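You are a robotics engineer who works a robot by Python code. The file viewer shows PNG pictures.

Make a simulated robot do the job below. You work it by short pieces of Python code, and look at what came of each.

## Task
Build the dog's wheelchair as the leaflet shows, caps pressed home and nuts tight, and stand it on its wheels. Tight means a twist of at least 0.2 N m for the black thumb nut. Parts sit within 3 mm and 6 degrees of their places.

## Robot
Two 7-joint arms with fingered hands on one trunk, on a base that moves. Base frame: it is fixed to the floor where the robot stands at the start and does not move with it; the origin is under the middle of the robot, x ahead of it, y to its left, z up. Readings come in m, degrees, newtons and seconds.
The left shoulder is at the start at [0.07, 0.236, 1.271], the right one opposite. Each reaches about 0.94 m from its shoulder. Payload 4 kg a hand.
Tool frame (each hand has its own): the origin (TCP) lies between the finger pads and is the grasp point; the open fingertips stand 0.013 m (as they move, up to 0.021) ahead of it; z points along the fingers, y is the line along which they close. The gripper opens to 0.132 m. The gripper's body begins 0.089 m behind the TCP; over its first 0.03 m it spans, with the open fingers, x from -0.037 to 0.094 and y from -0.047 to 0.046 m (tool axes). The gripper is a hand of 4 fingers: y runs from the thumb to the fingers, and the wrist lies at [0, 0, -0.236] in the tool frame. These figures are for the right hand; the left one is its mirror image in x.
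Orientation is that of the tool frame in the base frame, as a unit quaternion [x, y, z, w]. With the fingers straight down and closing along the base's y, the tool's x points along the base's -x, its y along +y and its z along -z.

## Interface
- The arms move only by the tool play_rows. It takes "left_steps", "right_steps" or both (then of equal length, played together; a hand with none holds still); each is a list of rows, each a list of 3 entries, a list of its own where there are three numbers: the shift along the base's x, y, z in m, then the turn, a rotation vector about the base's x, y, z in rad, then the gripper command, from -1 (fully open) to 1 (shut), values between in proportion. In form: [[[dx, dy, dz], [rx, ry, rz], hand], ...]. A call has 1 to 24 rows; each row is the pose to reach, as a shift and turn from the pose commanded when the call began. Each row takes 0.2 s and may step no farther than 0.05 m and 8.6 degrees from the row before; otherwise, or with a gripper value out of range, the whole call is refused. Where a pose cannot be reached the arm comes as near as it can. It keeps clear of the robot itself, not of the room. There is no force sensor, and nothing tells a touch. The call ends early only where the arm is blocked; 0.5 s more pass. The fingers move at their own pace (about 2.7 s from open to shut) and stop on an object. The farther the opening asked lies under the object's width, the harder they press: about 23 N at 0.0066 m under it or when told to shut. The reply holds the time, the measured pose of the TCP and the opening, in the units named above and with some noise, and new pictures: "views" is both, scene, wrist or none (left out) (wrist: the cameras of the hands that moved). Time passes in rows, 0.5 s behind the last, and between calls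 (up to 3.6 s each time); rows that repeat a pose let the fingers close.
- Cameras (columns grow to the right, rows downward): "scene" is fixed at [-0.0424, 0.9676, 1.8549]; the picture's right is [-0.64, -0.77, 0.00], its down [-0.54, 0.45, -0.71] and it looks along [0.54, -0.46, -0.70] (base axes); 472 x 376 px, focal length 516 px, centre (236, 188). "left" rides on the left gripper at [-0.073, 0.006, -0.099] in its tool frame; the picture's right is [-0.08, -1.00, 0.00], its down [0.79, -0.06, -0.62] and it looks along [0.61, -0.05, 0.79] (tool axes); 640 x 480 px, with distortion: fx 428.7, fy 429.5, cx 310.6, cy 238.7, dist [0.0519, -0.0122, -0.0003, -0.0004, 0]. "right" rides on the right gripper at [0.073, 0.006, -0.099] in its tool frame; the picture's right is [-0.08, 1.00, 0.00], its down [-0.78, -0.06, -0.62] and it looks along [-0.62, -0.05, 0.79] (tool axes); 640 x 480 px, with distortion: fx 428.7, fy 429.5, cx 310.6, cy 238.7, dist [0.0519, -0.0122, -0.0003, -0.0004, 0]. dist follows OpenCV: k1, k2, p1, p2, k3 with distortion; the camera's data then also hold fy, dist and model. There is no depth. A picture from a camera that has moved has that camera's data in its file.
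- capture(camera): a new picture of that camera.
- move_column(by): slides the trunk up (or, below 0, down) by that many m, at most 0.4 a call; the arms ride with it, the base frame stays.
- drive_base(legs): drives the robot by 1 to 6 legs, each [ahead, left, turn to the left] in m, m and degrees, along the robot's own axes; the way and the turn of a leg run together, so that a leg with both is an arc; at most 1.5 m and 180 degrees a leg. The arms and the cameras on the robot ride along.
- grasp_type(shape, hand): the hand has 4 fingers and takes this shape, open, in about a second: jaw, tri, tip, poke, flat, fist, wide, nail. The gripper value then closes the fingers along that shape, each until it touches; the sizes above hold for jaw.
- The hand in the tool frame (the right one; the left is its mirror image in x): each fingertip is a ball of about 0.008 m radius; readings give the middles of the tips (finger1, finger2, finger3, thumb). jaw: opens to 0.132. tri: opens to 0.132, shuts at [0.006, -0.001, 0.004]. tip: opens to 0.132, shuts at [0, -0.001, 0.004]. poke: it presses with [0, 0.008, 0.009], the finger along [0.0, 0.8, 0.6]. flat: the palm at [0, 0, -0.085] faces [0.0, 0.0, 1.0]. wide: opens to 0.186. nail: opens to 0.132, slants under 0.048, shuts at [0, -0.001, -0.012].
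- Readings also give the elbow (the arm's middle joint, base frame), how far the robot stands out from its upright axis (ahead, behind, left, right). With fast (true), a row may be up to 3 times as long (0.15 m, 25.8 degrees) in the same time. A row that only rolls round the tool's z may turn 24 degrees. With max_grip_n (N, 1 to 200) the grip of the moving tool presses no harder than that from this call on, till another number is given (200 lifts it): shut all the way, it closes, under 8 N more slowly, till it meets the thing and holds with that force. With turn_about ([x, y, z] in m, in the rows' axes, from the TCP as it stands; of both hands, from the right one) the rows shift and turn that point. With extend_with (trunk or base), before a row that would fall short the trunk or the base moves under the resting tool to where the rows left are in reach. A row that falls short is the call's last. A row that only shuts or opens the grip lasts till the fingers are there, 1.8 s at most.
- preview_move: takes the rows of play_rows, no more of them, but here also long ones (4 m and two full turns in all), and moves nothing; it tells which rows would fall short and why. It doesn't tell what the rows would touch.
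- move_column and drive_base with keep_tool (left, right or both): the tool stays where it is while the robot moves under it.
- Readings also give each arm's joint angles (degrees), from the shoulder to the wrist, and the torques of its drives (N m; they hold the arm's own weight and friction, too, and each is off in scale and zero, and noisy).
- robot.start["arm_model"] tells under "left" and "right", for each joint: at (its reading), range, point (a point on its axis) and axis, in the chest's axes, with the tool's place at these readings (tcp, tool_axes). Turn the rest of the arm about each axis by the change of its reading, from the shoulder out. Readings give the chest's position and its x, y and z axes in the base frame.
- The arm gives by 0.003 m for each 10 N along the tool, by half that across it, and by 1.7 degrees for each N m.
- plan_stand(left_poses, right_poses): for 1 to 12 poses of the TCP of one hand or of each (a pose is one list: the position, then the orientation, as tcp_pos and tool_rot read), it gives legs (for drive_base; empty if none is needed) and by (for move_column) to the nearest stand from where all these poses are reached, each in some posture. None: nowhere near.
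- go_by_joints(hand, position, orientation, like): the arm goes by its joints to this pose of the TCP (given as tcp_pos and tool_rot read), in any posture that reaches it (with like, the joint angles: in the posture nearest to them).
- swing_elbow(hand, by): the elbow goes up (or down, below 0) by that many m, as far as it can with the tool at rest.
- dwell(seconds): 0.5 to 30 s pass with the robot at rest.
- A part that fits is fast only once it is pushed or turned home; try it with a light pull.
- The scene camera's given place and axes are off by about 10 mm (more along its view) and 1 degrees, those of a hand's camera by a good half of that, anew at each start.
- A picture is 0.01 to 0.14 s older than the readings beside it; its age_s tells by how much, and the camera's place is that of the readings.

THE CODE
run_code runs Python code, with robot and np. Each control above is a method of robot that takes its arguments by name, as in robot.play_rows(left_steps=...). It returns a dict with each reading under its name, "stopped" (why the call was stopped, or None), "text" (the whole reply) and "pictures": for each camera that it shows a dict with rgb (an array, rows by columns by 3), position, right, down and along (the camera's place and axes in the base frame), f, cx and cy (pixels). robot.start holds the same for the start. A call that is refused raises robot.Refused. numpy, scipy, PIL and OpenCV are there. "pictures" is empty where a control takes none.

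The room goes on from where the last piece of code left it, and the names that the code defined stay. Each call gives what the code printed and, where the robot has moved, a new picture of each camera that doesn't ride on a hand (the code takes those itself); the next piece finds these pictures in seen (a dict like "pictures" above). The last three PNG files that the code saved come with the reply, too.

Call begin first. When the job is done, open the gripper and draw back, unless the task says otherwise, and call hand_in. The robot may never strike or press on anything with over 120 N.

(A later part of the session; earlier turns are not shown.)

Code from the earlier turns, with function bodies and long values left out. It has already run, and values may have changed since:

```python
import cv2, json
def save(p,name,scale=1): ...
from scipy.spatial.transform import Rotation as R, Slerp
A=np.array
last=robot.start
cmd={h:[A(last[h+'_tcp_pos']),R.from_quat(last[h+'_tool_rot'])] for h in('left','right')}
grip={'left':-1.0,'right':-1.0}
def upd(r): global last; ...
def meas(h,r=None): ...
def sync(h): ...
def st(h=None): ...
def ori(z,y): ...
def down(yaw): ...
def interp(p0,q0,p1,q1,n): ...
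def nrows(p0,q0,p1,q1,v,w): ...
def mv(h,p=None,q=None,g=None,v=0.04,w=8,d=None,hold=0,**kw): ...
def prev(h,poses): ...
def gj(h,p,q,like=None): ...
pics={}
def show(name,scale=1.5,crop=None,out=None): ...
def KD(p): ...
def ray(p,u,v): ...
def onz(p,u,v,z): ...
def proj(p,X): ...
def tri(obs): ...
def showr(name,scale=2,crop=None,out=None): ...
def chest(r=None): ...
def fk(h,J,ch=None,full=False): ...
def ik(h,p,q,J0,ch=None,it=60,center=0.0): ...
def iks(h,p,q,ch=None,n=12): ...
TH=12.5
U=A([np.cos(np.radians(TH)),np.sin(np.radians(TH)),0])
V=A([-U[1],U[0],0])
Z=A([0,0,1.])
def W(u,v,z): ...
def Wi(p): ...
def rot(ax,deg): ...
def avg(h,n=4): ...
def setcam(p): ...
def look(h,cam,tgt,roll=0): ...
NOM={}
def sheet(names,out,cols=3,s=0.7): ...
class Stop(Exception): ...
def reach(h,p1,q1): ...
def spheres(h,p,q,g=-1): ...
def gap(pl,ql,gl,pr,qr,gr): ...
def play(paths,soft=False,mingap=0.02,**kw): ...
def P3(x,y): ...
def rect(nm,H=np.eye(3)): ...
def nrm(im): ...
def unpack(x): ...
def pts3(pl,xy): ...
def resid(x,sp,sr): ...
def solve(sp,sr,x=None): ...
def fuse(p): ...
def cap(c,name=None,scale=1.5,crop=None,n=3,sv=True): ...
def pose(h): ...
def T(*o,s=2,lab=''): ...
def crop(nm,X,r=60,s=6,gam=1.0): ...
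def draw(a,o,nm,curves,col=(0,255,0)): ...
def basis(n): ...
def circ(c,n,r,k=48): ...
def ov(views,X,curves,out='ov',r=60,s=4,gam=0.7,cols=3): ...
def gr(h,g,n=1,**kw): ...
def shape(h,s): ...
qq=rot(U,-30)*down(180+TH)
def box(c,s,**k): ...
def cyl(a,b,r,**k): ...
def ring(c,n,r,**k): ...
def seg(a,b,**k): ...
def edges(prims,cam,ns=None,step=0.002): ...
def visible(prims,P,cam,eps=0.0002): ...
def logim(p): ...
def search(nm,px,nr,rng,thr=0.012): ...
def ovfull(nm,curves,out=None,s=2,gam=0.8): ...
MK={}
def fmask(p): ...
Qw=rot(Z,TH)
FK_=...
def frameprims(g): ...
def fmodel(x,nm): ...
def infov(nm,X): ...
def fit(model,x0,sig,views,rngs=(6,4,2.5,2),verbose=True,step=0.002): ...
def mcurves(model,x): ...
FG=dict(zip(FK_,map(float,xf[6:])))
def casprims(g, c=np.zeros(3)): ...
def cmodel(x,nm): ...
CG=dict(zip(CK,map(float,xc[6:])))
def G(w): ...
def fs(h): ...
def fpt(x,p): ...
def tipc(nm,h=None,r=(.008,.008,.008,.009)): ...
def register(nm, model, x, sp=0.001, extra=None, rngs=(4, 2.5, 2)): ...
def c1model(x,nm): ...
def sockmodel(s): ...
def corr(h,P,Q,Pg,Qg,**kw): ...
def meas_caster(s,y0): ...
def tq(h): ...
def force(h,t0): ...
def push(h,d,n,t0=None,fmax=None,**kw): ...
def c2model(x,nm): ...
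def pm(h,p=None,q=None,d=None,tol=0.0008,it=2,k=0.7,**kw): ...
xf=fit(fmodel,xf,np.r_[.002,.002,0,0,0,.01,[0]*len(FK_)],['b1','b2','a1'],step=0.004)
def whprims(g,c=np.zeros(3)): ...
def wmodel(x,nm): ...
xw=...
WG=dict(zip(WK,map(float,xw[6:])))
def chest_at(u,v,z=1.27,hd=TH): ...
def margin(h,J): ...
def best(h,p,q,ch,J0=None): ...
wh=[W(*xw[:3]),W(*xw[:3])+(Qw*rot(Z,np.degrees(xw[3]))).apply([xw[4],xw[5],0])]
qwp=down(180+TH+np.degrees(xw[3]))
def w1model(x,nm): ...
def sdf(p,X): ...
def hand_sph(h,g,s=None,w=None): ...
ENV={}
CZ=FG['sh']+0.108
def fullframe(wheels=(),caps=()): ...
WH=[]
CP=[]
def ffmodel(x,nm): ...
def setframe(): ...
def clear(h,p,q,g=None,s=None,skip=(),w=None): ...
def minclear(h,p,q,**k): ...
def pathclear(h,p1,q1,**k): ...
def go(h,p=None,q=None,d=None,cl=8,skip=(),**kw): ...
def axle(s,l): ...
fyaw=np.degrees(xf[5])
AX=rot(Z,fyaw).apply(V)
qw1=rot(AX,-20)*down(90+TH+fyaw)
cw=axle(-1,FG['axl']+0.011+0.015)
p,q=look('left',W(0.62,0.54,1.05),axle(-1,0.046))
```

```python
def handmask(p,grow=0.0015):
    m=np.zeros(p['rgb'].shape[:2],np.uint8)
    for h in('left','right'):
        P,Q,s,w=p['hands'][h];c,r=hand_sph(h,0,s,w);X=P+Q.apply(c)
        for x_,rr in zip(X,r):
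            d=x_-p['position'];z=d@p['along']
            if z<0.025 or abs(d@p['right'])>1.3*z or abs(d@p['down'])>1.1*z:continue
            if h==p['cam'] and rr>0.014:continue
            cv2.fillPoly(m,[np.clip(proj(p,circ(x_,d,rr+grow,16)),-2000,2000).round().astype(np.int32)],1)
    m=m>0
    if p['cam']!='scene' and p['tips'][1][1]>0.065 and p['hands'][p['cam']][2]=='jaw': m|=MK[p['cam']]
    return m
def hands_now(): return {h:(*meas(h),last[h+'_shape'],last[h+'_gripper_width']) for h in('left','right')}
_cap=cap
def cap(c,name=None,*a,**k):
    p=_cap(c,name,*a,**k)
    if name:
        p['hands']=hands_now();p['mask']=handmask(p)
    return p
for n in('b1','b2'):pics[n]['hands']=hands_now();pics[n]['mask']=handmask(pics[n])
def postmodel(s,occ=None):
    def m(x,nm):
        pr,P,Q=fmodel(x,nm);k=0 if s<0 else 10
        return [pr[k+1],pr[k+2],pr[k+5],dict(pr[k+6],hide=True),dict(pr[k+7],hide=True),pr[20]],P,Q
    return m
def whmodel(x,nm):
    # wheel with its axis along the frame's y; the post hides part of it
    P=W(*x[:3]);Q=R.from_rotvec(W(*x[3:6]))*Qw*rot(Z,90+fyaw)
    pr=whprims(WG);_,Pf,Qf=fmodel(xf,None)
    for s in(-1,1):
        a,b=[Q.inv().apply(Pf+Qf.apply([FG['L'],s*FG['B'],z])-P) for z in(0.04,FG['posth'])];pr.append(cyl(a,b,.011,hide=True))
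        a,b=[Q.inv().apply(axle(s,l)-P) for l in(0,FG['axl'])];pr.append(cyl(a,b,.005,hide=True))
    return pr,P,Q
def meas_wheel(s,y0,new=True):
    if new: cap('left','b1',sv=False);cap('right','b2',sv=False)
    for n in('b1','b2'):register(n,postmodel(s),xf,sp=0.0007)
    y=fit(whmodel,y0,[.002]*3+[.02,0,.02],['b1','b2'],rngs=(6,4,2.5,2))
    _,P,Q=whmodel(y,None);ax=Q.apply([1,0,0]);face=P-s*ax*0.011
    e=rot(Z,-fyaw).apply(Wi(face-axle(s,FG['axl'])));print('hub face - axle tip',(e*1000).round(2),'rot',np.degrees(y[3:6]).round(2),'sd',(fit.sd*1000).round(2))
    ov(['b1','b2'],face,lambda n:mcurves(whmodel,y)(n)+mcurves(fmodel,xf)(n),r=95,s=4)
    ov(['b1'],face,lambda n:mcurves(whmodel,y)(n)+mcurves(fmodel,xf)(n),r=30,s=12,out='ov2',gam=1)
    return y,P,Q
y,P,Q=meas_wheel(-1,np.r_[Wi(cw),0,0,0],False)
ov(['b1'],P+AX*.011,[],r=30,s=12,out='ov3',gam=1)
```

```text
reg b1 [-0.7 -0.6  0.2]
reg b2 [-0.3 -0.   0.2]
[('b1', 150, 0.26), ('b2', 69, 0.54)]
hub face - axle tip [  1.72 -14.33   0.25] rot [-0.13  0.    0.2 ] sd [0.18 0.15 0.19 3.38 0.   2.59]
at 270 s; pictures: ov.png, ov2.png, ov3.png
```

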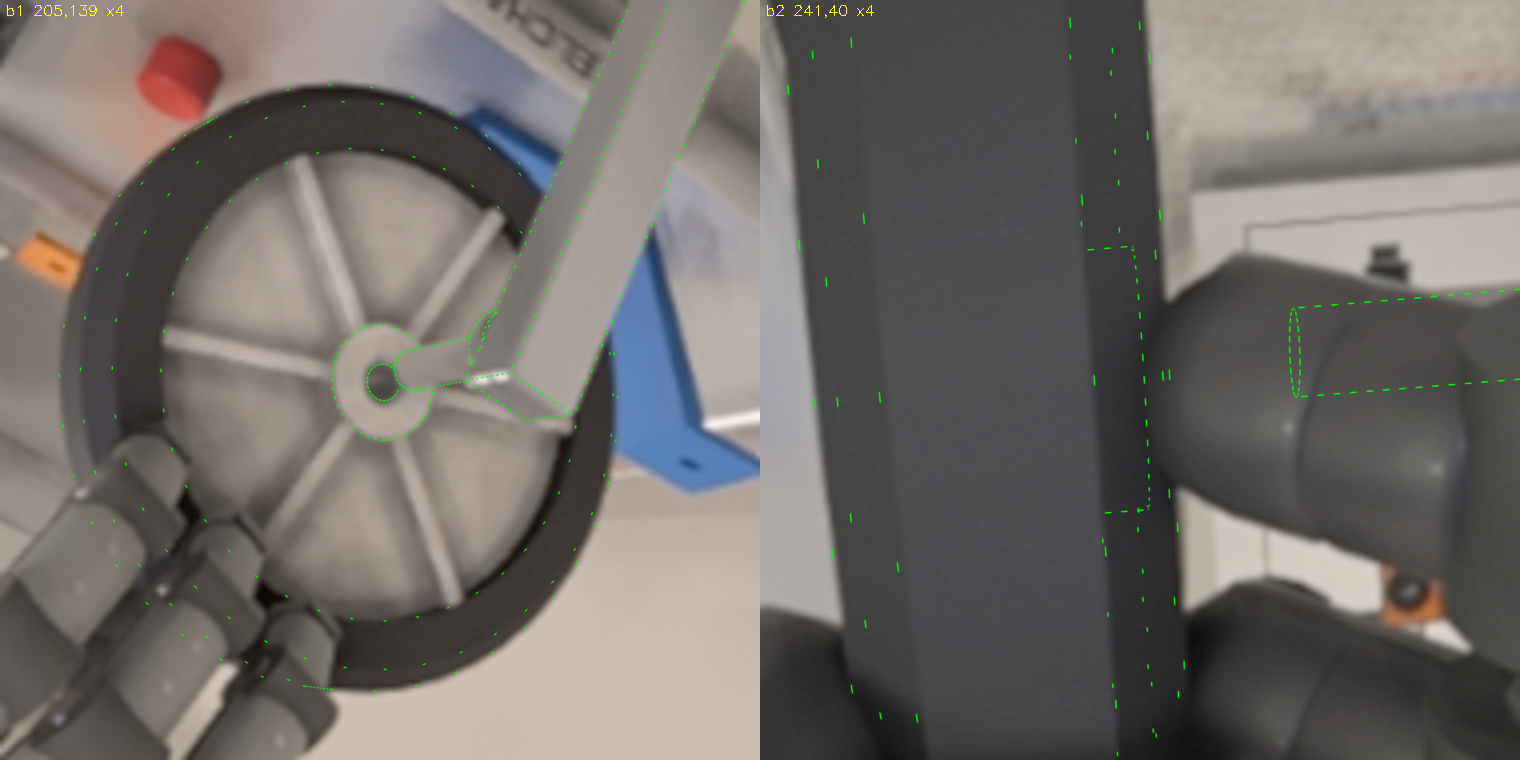

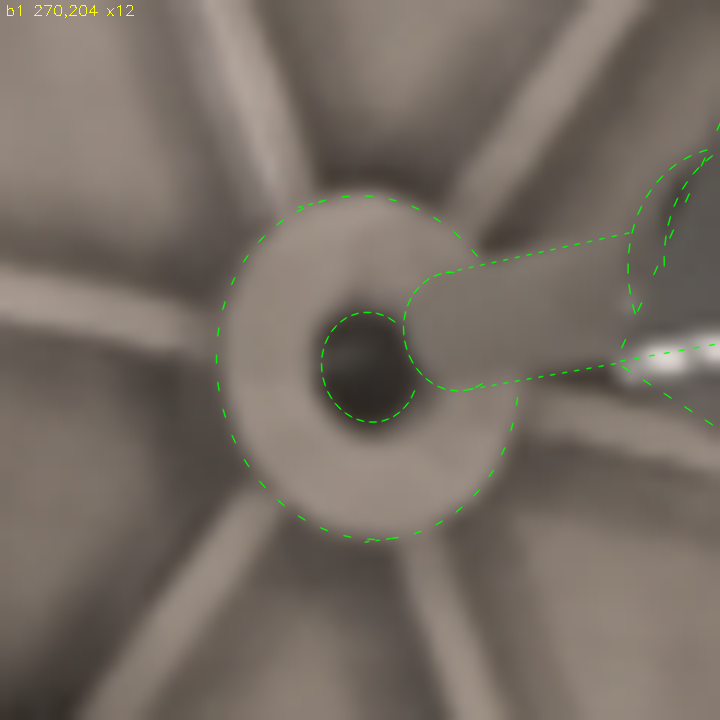

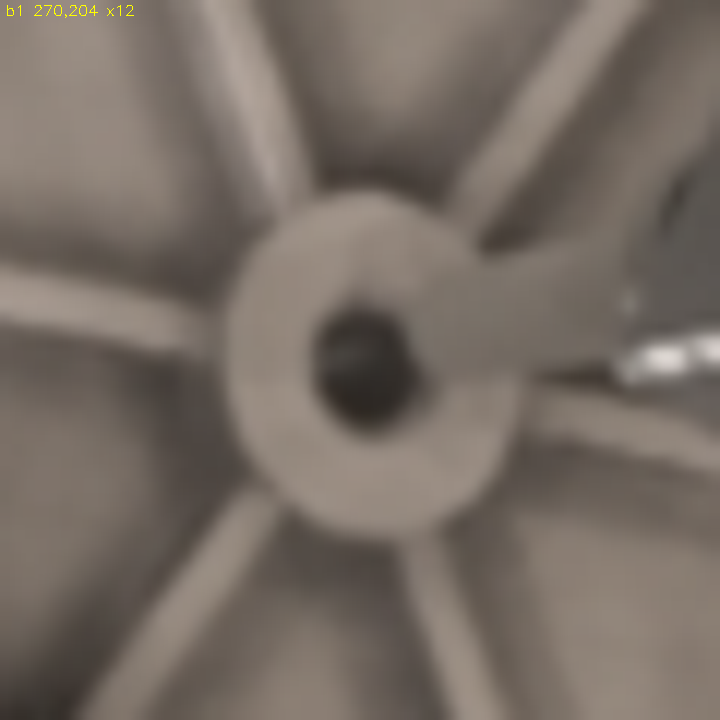

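```python
FG['axz']=0.137;xf[6:]=[FG[k] for k in FK_]
Qwg=Qw*rot(Z,90+fyaw)
cg=axle(-1,FG['axl']+0.011+0.003)
corr('right',P,Q,cg,Qwg,v=0.004,hold=2)
y,P,Q=meas_wheel(-1,np.r_[Wi(cg),0,0,0])
ov(['b1'],P+AX*.011,[],r=30,s=12,out='ov3',gam=1)
```

```text
reg b1 [-0.8 -0.5  0.2]
reg b2 [-0.  -1.  -0.1]
[('b1', 142, 0.25), ('b2', 71, 0.71)]
hub face - axle tip [ 0.57 -3.62 -1.45] rot [-0.23  0.   -0.25] sd [0.18 0.14 0.21 3.08 0.   2.5 ]
at 271 s; pictures: scene, ov.png, ov2.png, ov3.png
```

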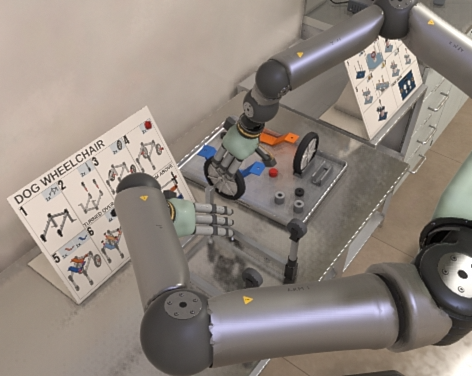

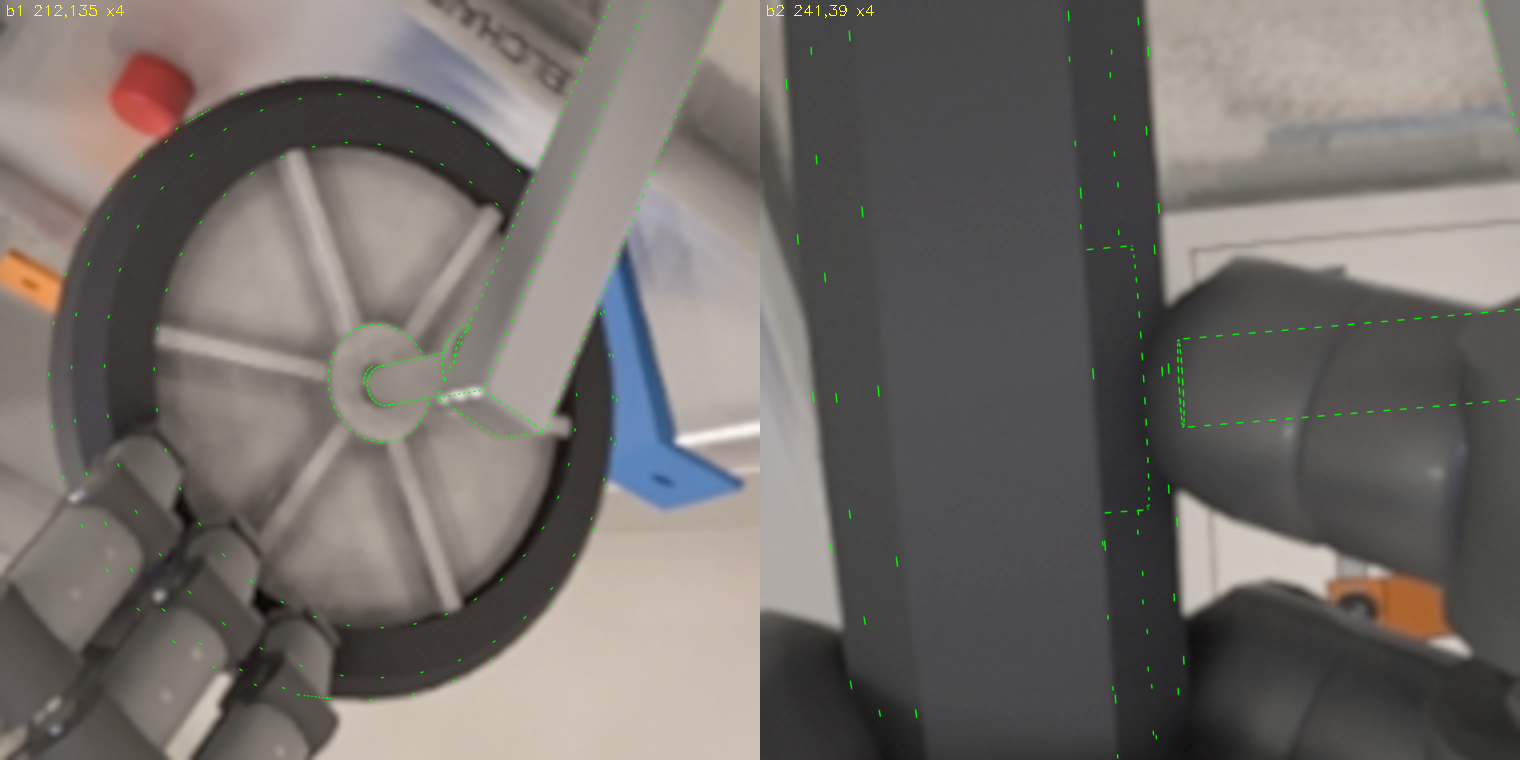

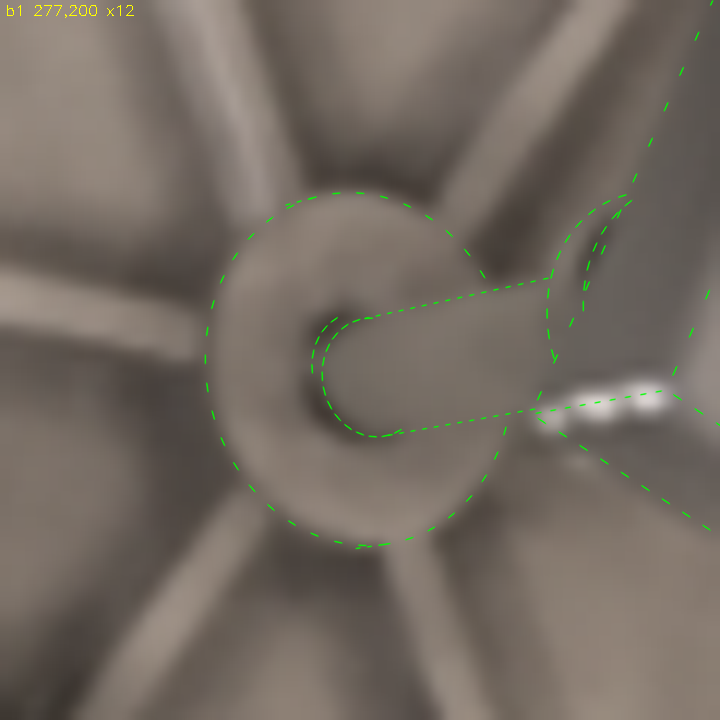

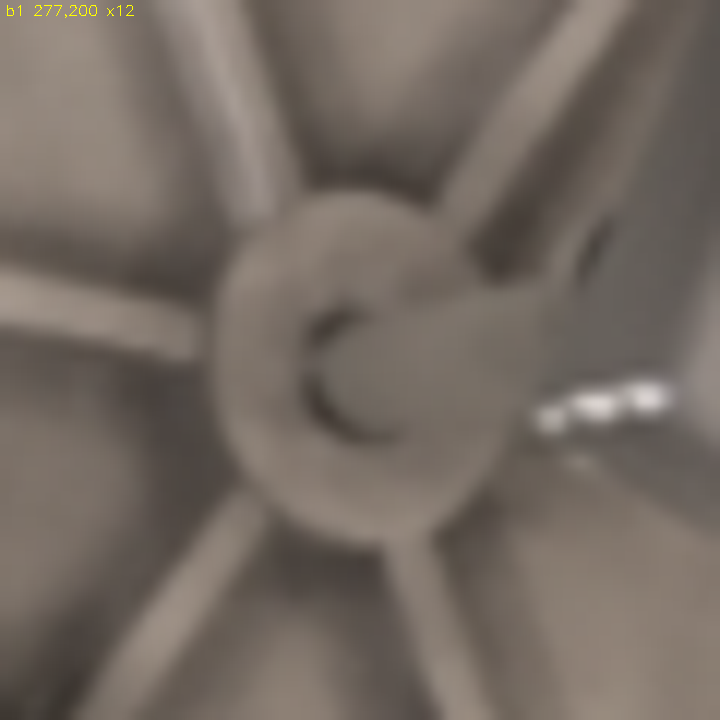

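```python
cg=axle(-1,FG['axl']+0.011+0.001)
corr('right',P,Q,cg,Qwg,v=0.002,hold=2)
y,P,Q=meas_wheel(-1,np.r_[Wi(cg),0,0,0])
ov(['b1'],P+AX*.011,[],r=30,s=12,out='ov3',gam=1)
```

```text
reg b1 [-0.7 -0.5  0.1]
reg b2 [-0.1 -0.8 -0. ]
[('b1', 137, 0.2), ('b2', 78, 0.52)]
hub face - axle tip [ 0.19 -1.79 -0.22] rot [0.17 0.   0.13] sd [0.18 0.13 0.16 3.12 0.   2.52]
at 272 s; pictures: scene, ov.png, ov2.png, ov3.png
```

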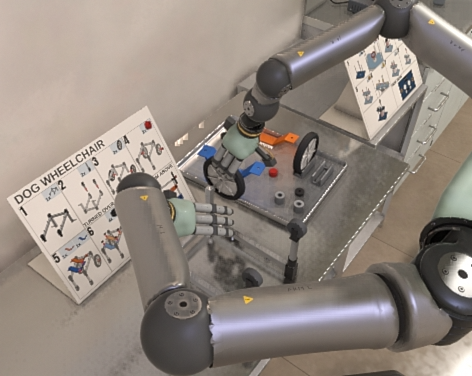

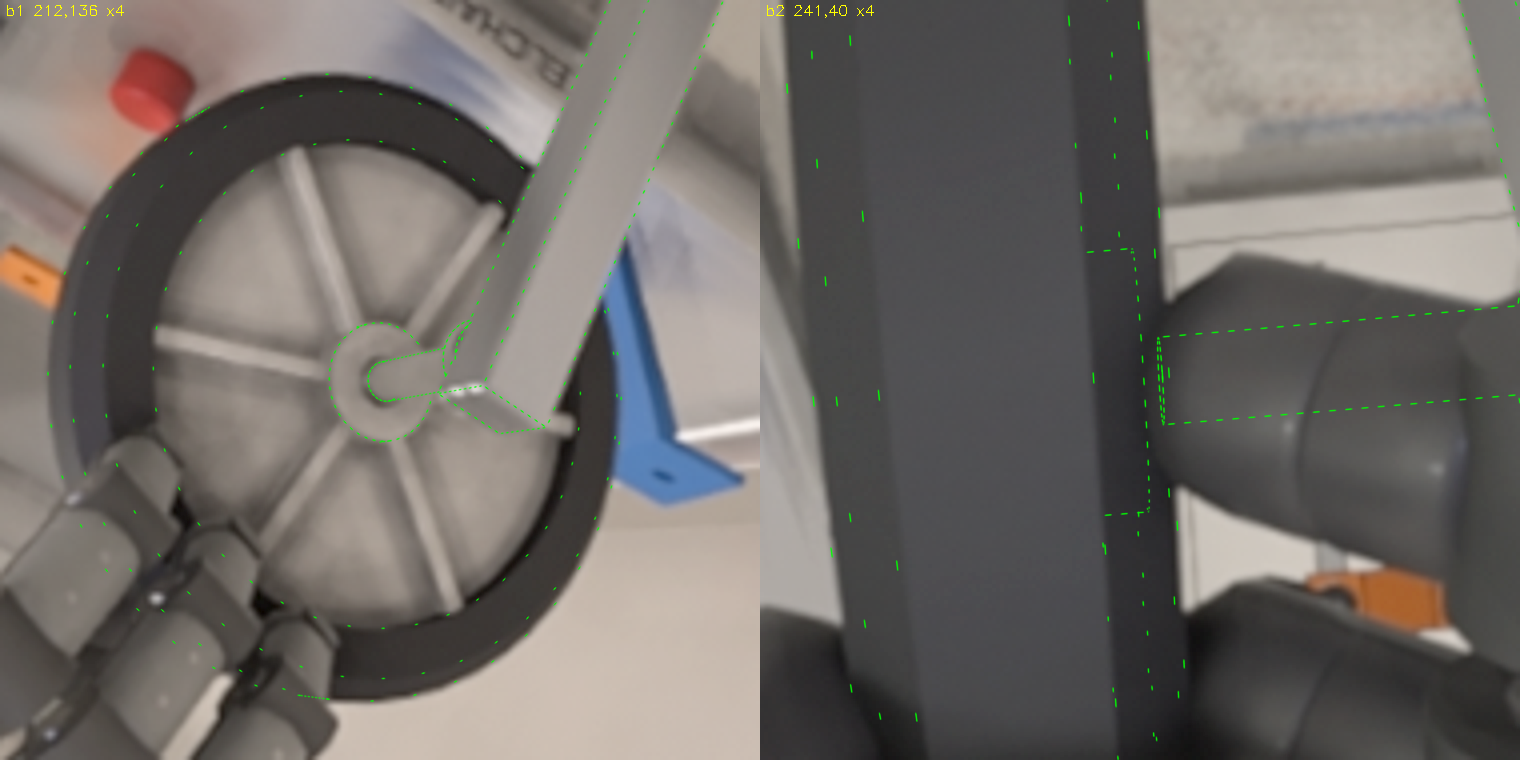

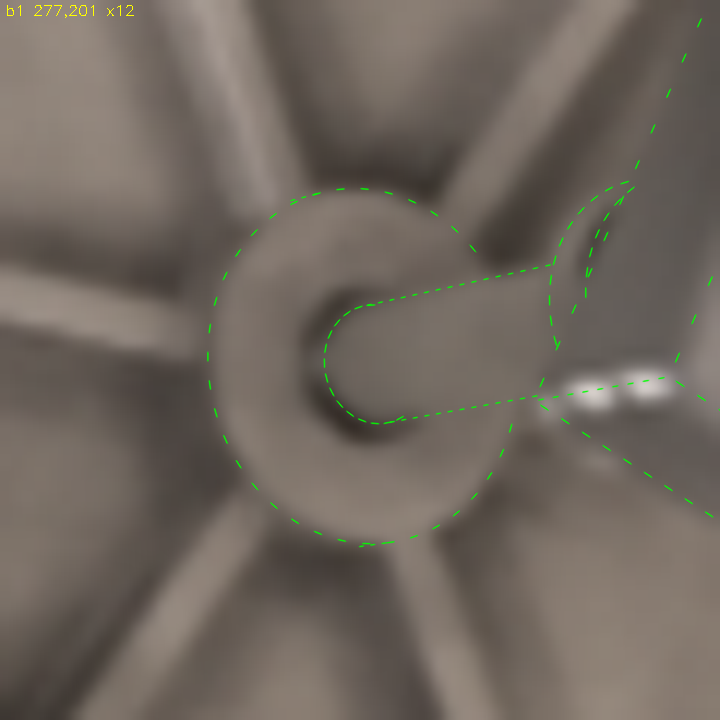

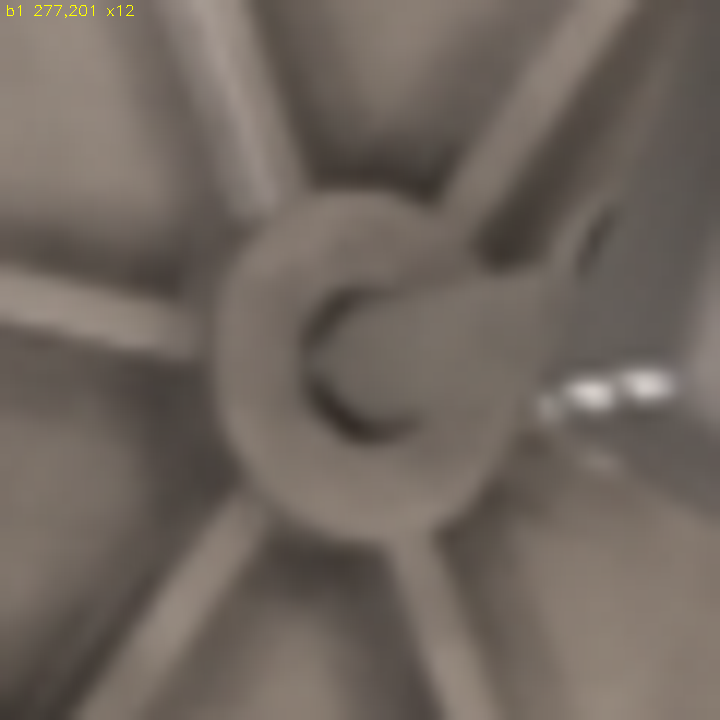

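```python
def frame_shift(nm,s):
    setcam(pics[nm])
    def m(y,n):
        pr,P,Q=postmodel(s)(xf,n);return pr,P+W(*y),Q
    return fit(m,np.zeros(3),[.002,.002,.0005],[nm],rngs=(6,4,2.5,2),verbose=False)*1000
print(frame_shift('b1',-1))
tot=0
for d in(0.006,0.008,0.010):
    mv('right',d=AX*d,v=0.002);tot+=d
    cap('left','b1',sv=False);sh=frame_shift('b1',-1);print(tot,sh.round(1),Wi(pose('right')[0]))
    if abs(sh[1])>2.0:break
y,P,Q=meas_wheel(-1,np.r_[Wi(cg+AX*tot),0,0,0])
```

```text
[-0.6752 -0.8549  0.0509]
0.006 [-0.7 -1.   0. ] [0.7432 0.2294 0.9934]
0.014 [-0.2  0.2  0. ] [0.7419 0.2385 0.9924]
0.024 [ 0.2 -0.2  0. ] [0.7406 0.2479 0.9928]
reg b1 [ 0.1 -0.   0.2]
reg b2 [-0.6  0.1 -0.1]
[('b1', 137, 0.36), ('b2', 40, 0.59)]
hub face - axle tip [-1.42 23.03  1.03] rot [-0.72  0.   -1.47] sd [0.19 0.18 0.2  4.55 0.   3.96]
at 275 s; pictures: scene, ov.png, ov2.png
```

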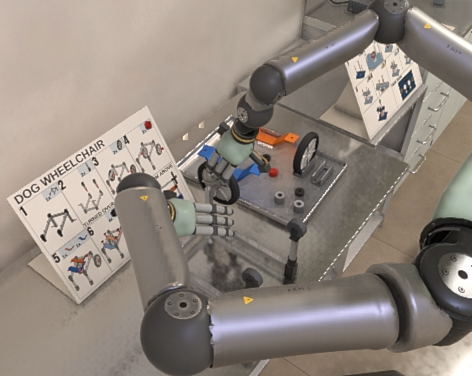

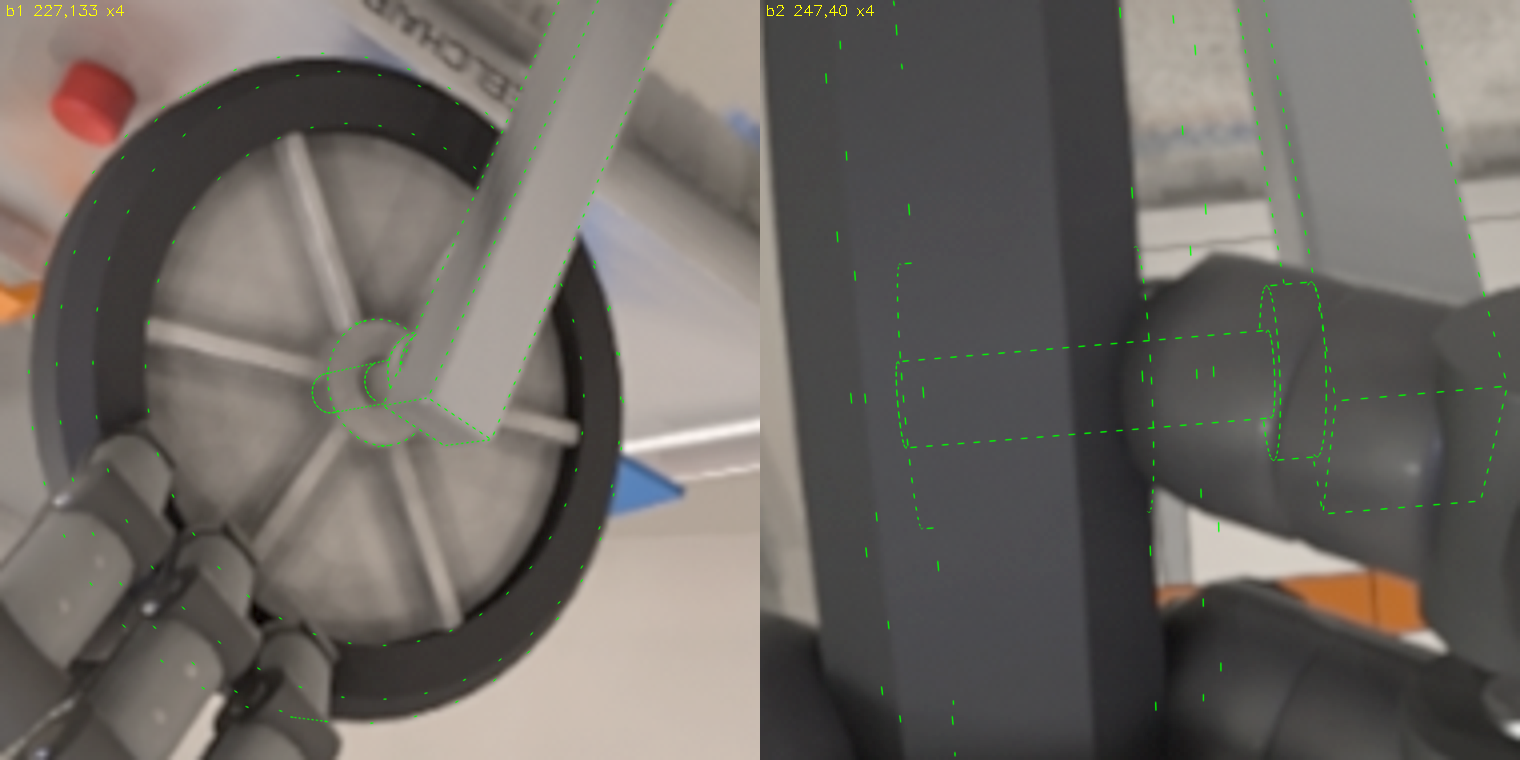

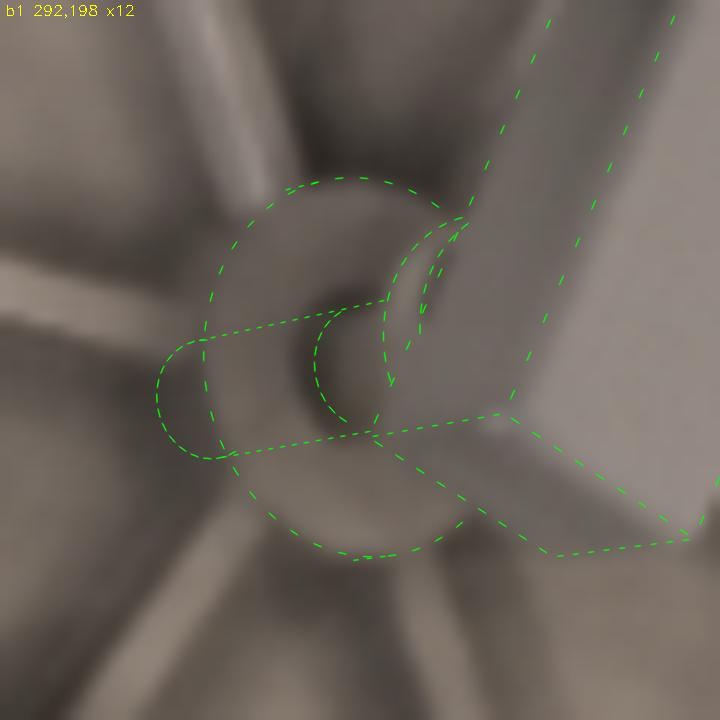

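```python
for d in(0.008,0.004,0.002,0.002):
    mv('right',d=AX*d,v=0.002);tot+=d
    cap('left','b1',sv=False);sh=frame_shift('b1',-1);print(tot,sh.round(1),Wi(pose('right')[0]))
    if abs(sh[1])>1.2:break
cap('right','b2',sv=False)
ov(['b1','b2'],axle(-1,0.012),lambda n:mcurves(fmodel,xf)(n),r=95,s=4)
```

```text
0.032 [0.1 0.3 0. ] [0.7414 0.2555 0.9934]
0.036000000000000004 [0.1 0.5 0. ] [0.7415 0.2597 0.9927]
0.038000000000000006 [0.  0.5 0. ] [0.7414 0.2624 0.9934]
0.04000000000000001 [0.  0.2 0. ] [0.7412 0.2629 0.9929]
at 278 s; pictures: scene, ov.png
```

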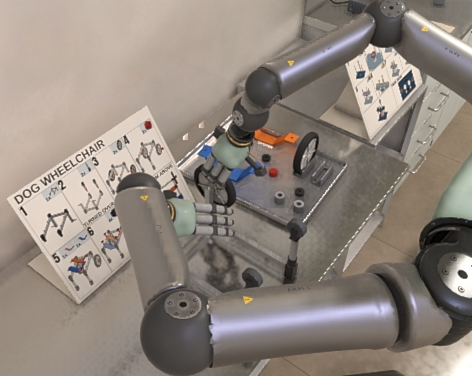

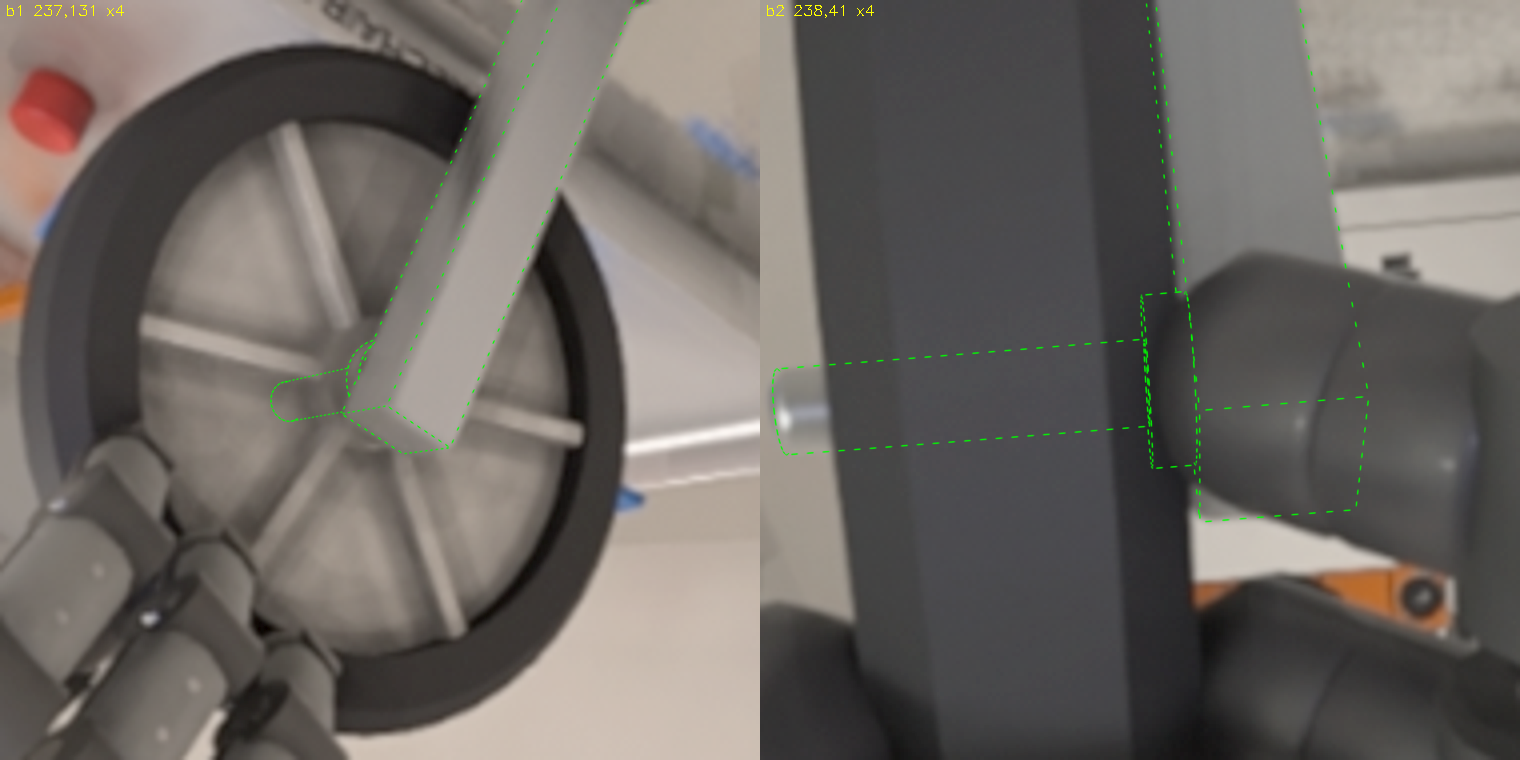

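```python
mv('right',d=-AX*0.001,v=0.002)
gr('right',G(0.024));gr('right',G(0.04))
mv('right',d=-cmd['right'][1].apply([0,0,0.05]),v=0.012)
cap('right','b2',2);cap('left','b1',sv=False)
WH[:]=[-1]
xf=fit(ffmodel,xf,np.r_[.002,.002,0,0,0,.01,[0]*len(FK_)],['b1','b2'],step=0.003);print(xf[:6]);setframe()
fyaw=np.degrees(xf[5]);AX=rot(Z,fyaw).apply(V)
ovfull('b2',mcurves(ffmodel,xf))
```

```text
[('b1', 578, 0.52), ('b2', 165, 0.91)]
[0.506  0.3674 0.8017 0.0003 0.     0.0105]
at 283 s; pictures: scene, b2.png, o_b2.png
```

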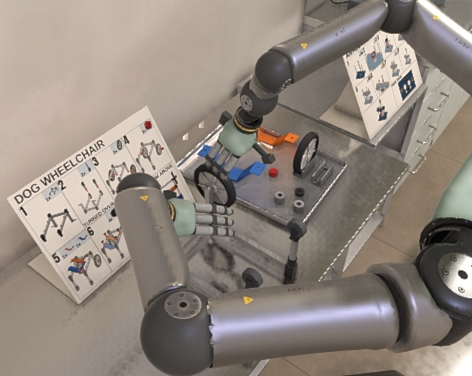

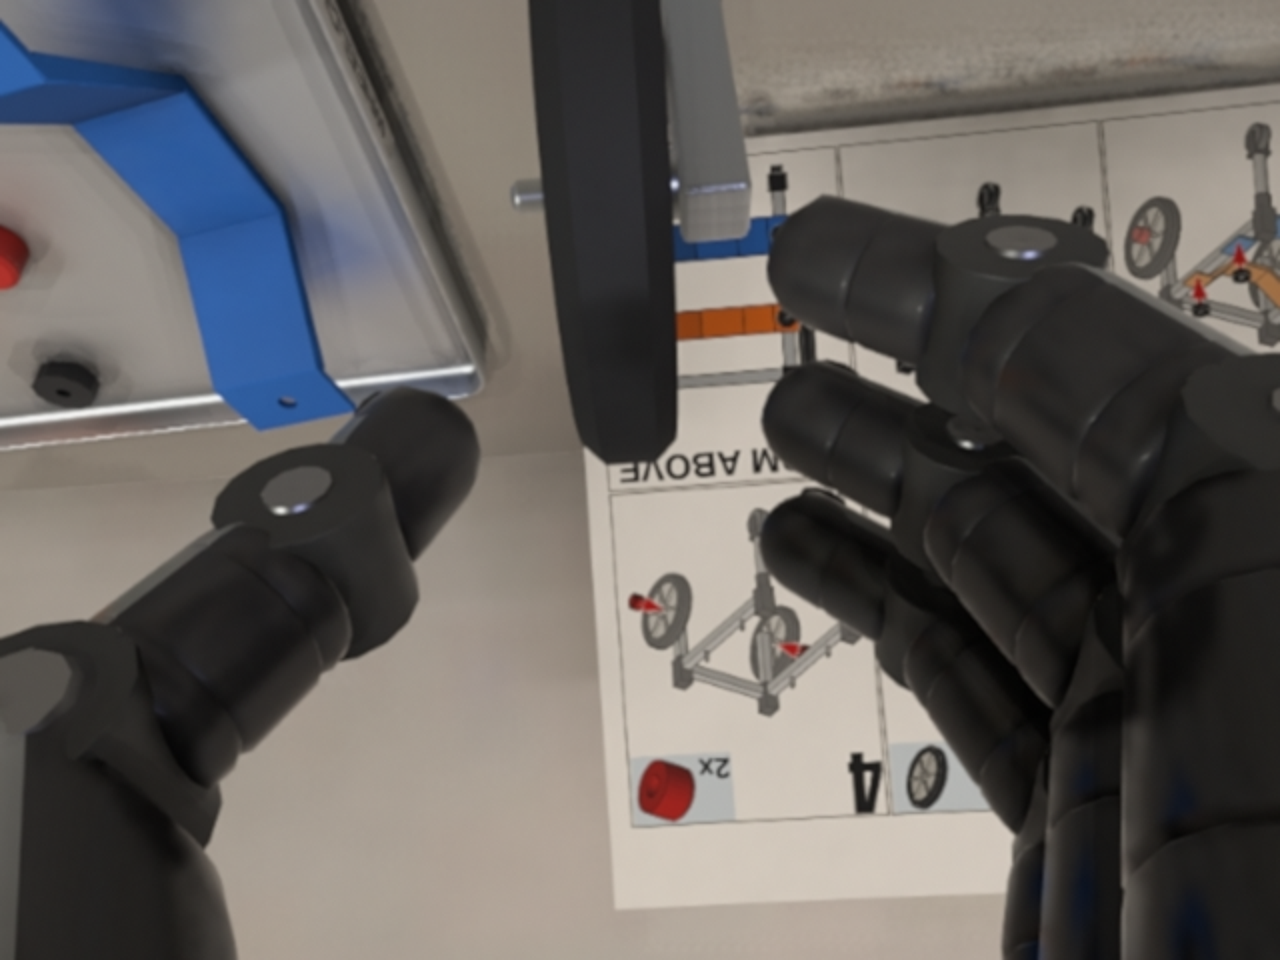

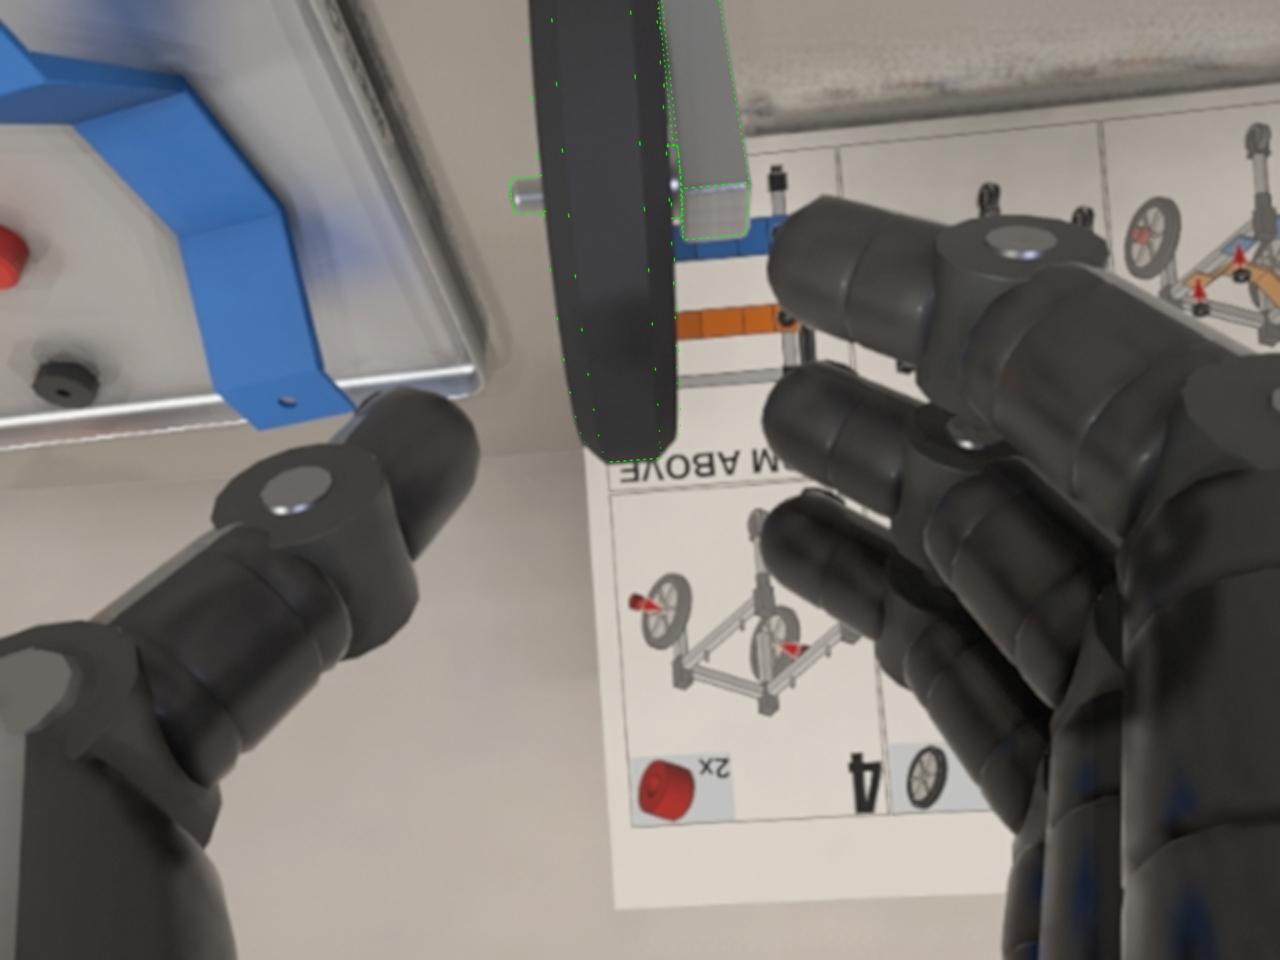

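```python
fs('left');fs('right')
go('left',d=W(0,0.03,0.06));go('left',W(0.56,0.66,1.07),qq)
go('right',d=W(-0.03,-0.03,0.04))
go('right',W(0.66,0.08,1.05),down(120+TH))
gr('right',G(0.036))
pm('right',wh[1]+[0,0,0.10],qwp)
cap('right','a1',sv=False)
z1=fit(w1model,np.r_[Wi(wh[1]),0,0,xw[3]],[.002,.002,.0005,0,.003,.02],['a1']);print(z1,Wi(wh[1]))
ovfull('a1',mcurves(w1model,z1)('a1')+tipc('a1'))
```

```text
right at [ 0.6863 -0.0621  0.9706] err [-0.1  1.4  0.6] [ 0.27  0.25 -0.16] J [114.0, 39.3, -128.6, 87.8, -67.5, 19.4, -48.3]
[('a1', 87, 0.41)]
[ 0.6855 -0.0629  0.87    0.      0.001   0.0768] [ 0.6865 -0.0634  0.8699]
at 292 s; pictures: scene, o_a1.png
```

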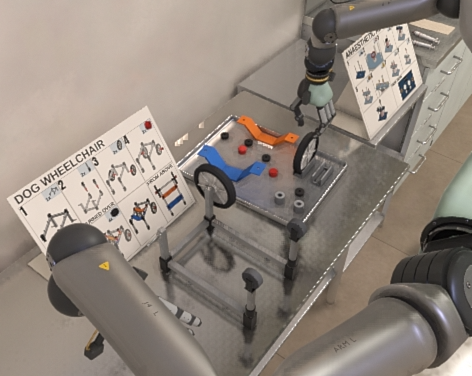

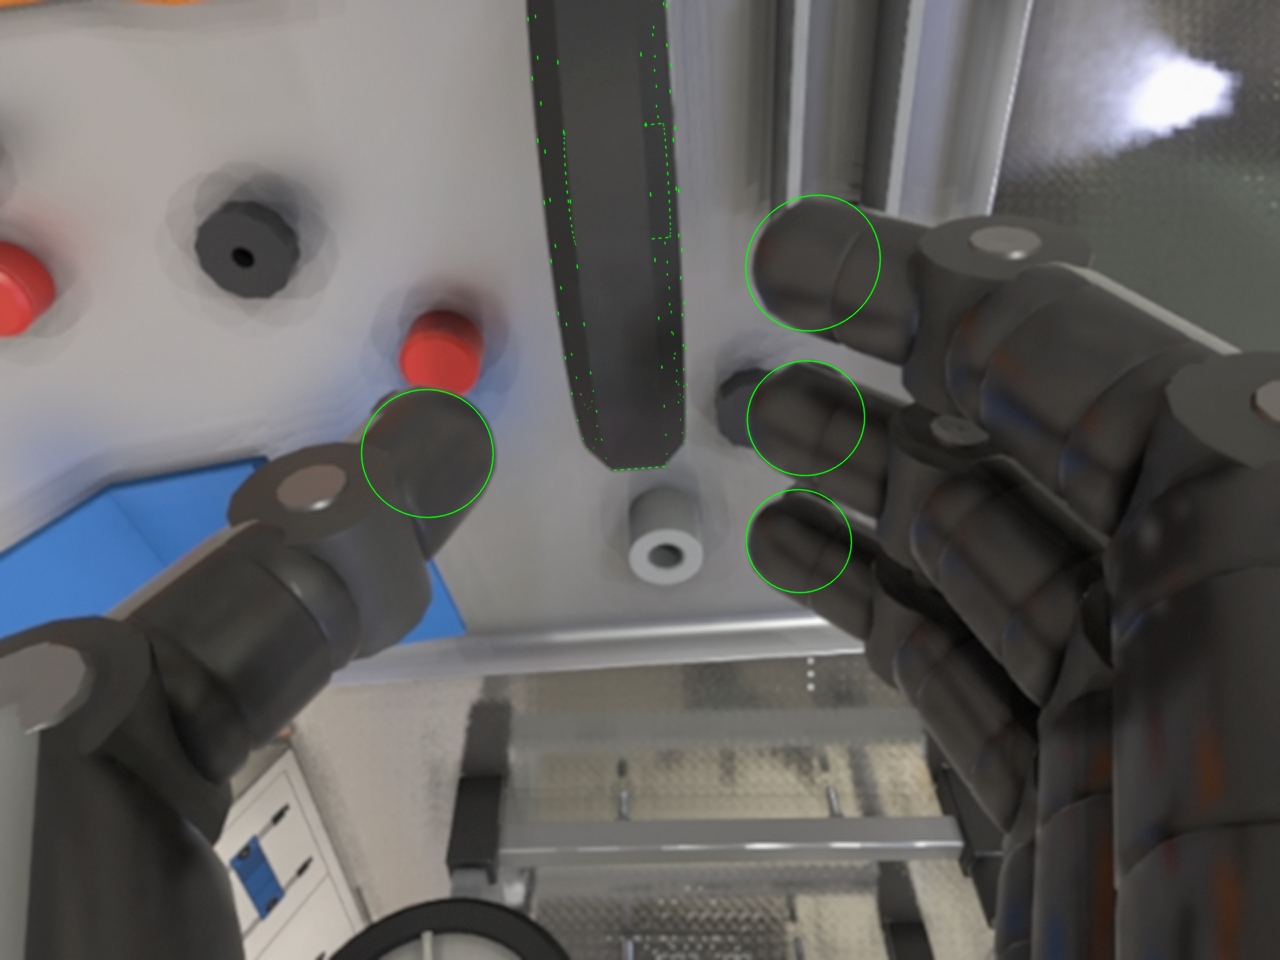

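```python
del ENV['wheel2']
pm('right',wh[1]+W(-0.0005,0,0.0578),qwp,v=0.012)
gr('right',G(0.024));print(gr('right',G(0.012)),A(last['right_fingertips']))
mv('right',d=[0,0,0.02],v=0.004);mv('right',d=[0,0,0.06],v=0.01)
go('right',W(0.64,0.06,1.16),qw1,v=0.03,w=6)
def drive(du,dv,hd=TH):
    # to a stand given in table axes
    x0,y0,h0=last['robot x, y, heading'];d=rot(Z,-h0).apply(W(du,dv,0)-[x0,y0,0])
    legs=[[float(d[0]),float(d[1]),0.0]]
    if abs(hd-h0)>1: legs.append([0,0,float(hd-h0)])
    r=upd(robot.drive_base(legs=legs));print('stopped',r['stopped'],'base',Wi(A(r['robot x, y, heading'][:2]+[0]))[:2],r['robot x, y, heading'][2])
    fs('left');fs('right')
    if r['stopped']: print(r['text'][:400]);raise Stop('drive')
drive(0.15,0.50)
st()
```

```text
right at [ 0.6869 -0.0619  0.9271] err [ 1.   1.6 -0.7] [0.34 0.08 0.06] J [107.2, 40.2, -125.3, 86.2, -66.4, 14.7, -49.6]
0.0199 [[ 0.023   0.0163  0.004 ]
 [ 0.0001  0.0173  0.0042]
 [-0.0232  0.0167  0.0056]
 [-0.0008 -0.0173  0.0032]]
stopped None base [0.1519 0.4996] 12.3
left t 306.4 p [0.3998 1.0208 1.0686] dp [-0.6108 -0.3572 -0.7578] dr [0.06 0.01 0.  ] w 0.1319 J [130.6, 76.3, -125.2, 94.3, -84.3, 38.0, -70.7]
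right t 306.4 p [0.6042 0.4505 1.162 ] dp [-0.343  -0.5939 -0.2177] dr [ 0.03 -0.12  0.  ] w 0.0198 J [138.0, 38.8, -116.7, 117.2, -72.4, 15.0, 75.1]
at 306 s; pictures: scene
```

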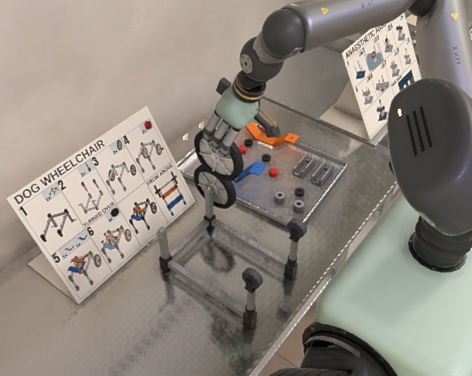

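```python
def look2(h,cam,tgt,up):
    c,M=NOM[h];al=A(tgt)-A(cam);al/=np.linalg.norm(al)
    dn=A(up,float);dn=dn-al*(dn@al);dn/=np.linalg.norm(dn)
    Q=np.c_[np.cross(dn,al),dn,al]@M.T
    return A(cam)-Q@c,R.from_matrix(Q)
tipL=axle(1,FG['axl'])
for up in(Z,Z-0.4*U,Z-U):
    p,q=look2('left',tipL+AX*0.27,tipL-[0,0,0.02],up);print(Wi(p),Wi(q.apply([0,0,1])),minclear('left',p,q),reach('left',p,q),best('left',p,q,None))
```

```text
[0.7583 0.6488 0.9263] [ 0.0082 -0.7389 -0.6738] ('leaflet', np.float64(61.7)) (True, 'every row is in reach') ('e 0.000 m  30', array([ 76.,  46., -88.,  76., -54.,  33., -58.]))
[0.7595 0.6488 0.9266] [ 0.2381 -0.7398 -0.6293] ('table', np.float64(67.7)) (True, 'every row is in reach') ('e 0.000 m  40', array([ 62.,  55., -74.,  91., -44.,  18., -71.]))
[0.7605 0.6487 0.9274] [ 0.4455 -0.7477 -0.4924] ('table', np.float64(50.0)) (True, 'every row is in reach') ('e 0.000 m  44', array([ 49.,  60., -68., 100., -26.,  10., -90.]))
at 306 s; pictures: scene
```

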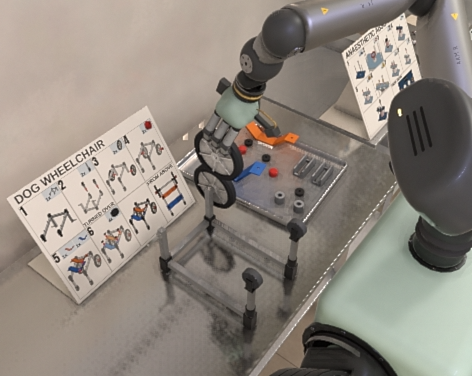

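```python
p,q=look2('left',tipL+AX*0.27,tipL-[0,0,0.02],Z-0.4*U)
go('left',p+W(0,0.05,0.04),q,v=0.03)
pm('left',p,q,it=1)
cap('left','c1',2)
xf=fit(ffmodel,xf,np.r_[.002,.002,0,0,0,.01,[0]*len(FK_)],['c1','b1','b2'],step=0.003);print(xf[:6]);setframe()
register('c1',postmodel(1),xf,sp=0.0007)
ov(['c1'],axle(1,FG['axl']),mcurves(ffmodel,xf),r=30,s=12,gam=1)
```

```text
left at [0.7608 0.6483 0.927 ] err [ 1.3 -0.5  0.4] [-0.08 -0.13 -0.06] J [90.8, 54.0, -118.1, 94.0, -16.6, 23.7, -56.0]
[('c1', 857, 0.58), ('b1', 575, 0.54), ('b2', 159, 0.88)]
[0.5055 0.3672 0.8017 0.0003 0.     0.0126]
reg c1 [-0.5 -0.1  0.3]
at 311 s; pictures: scene, c1.png, ov.png
```

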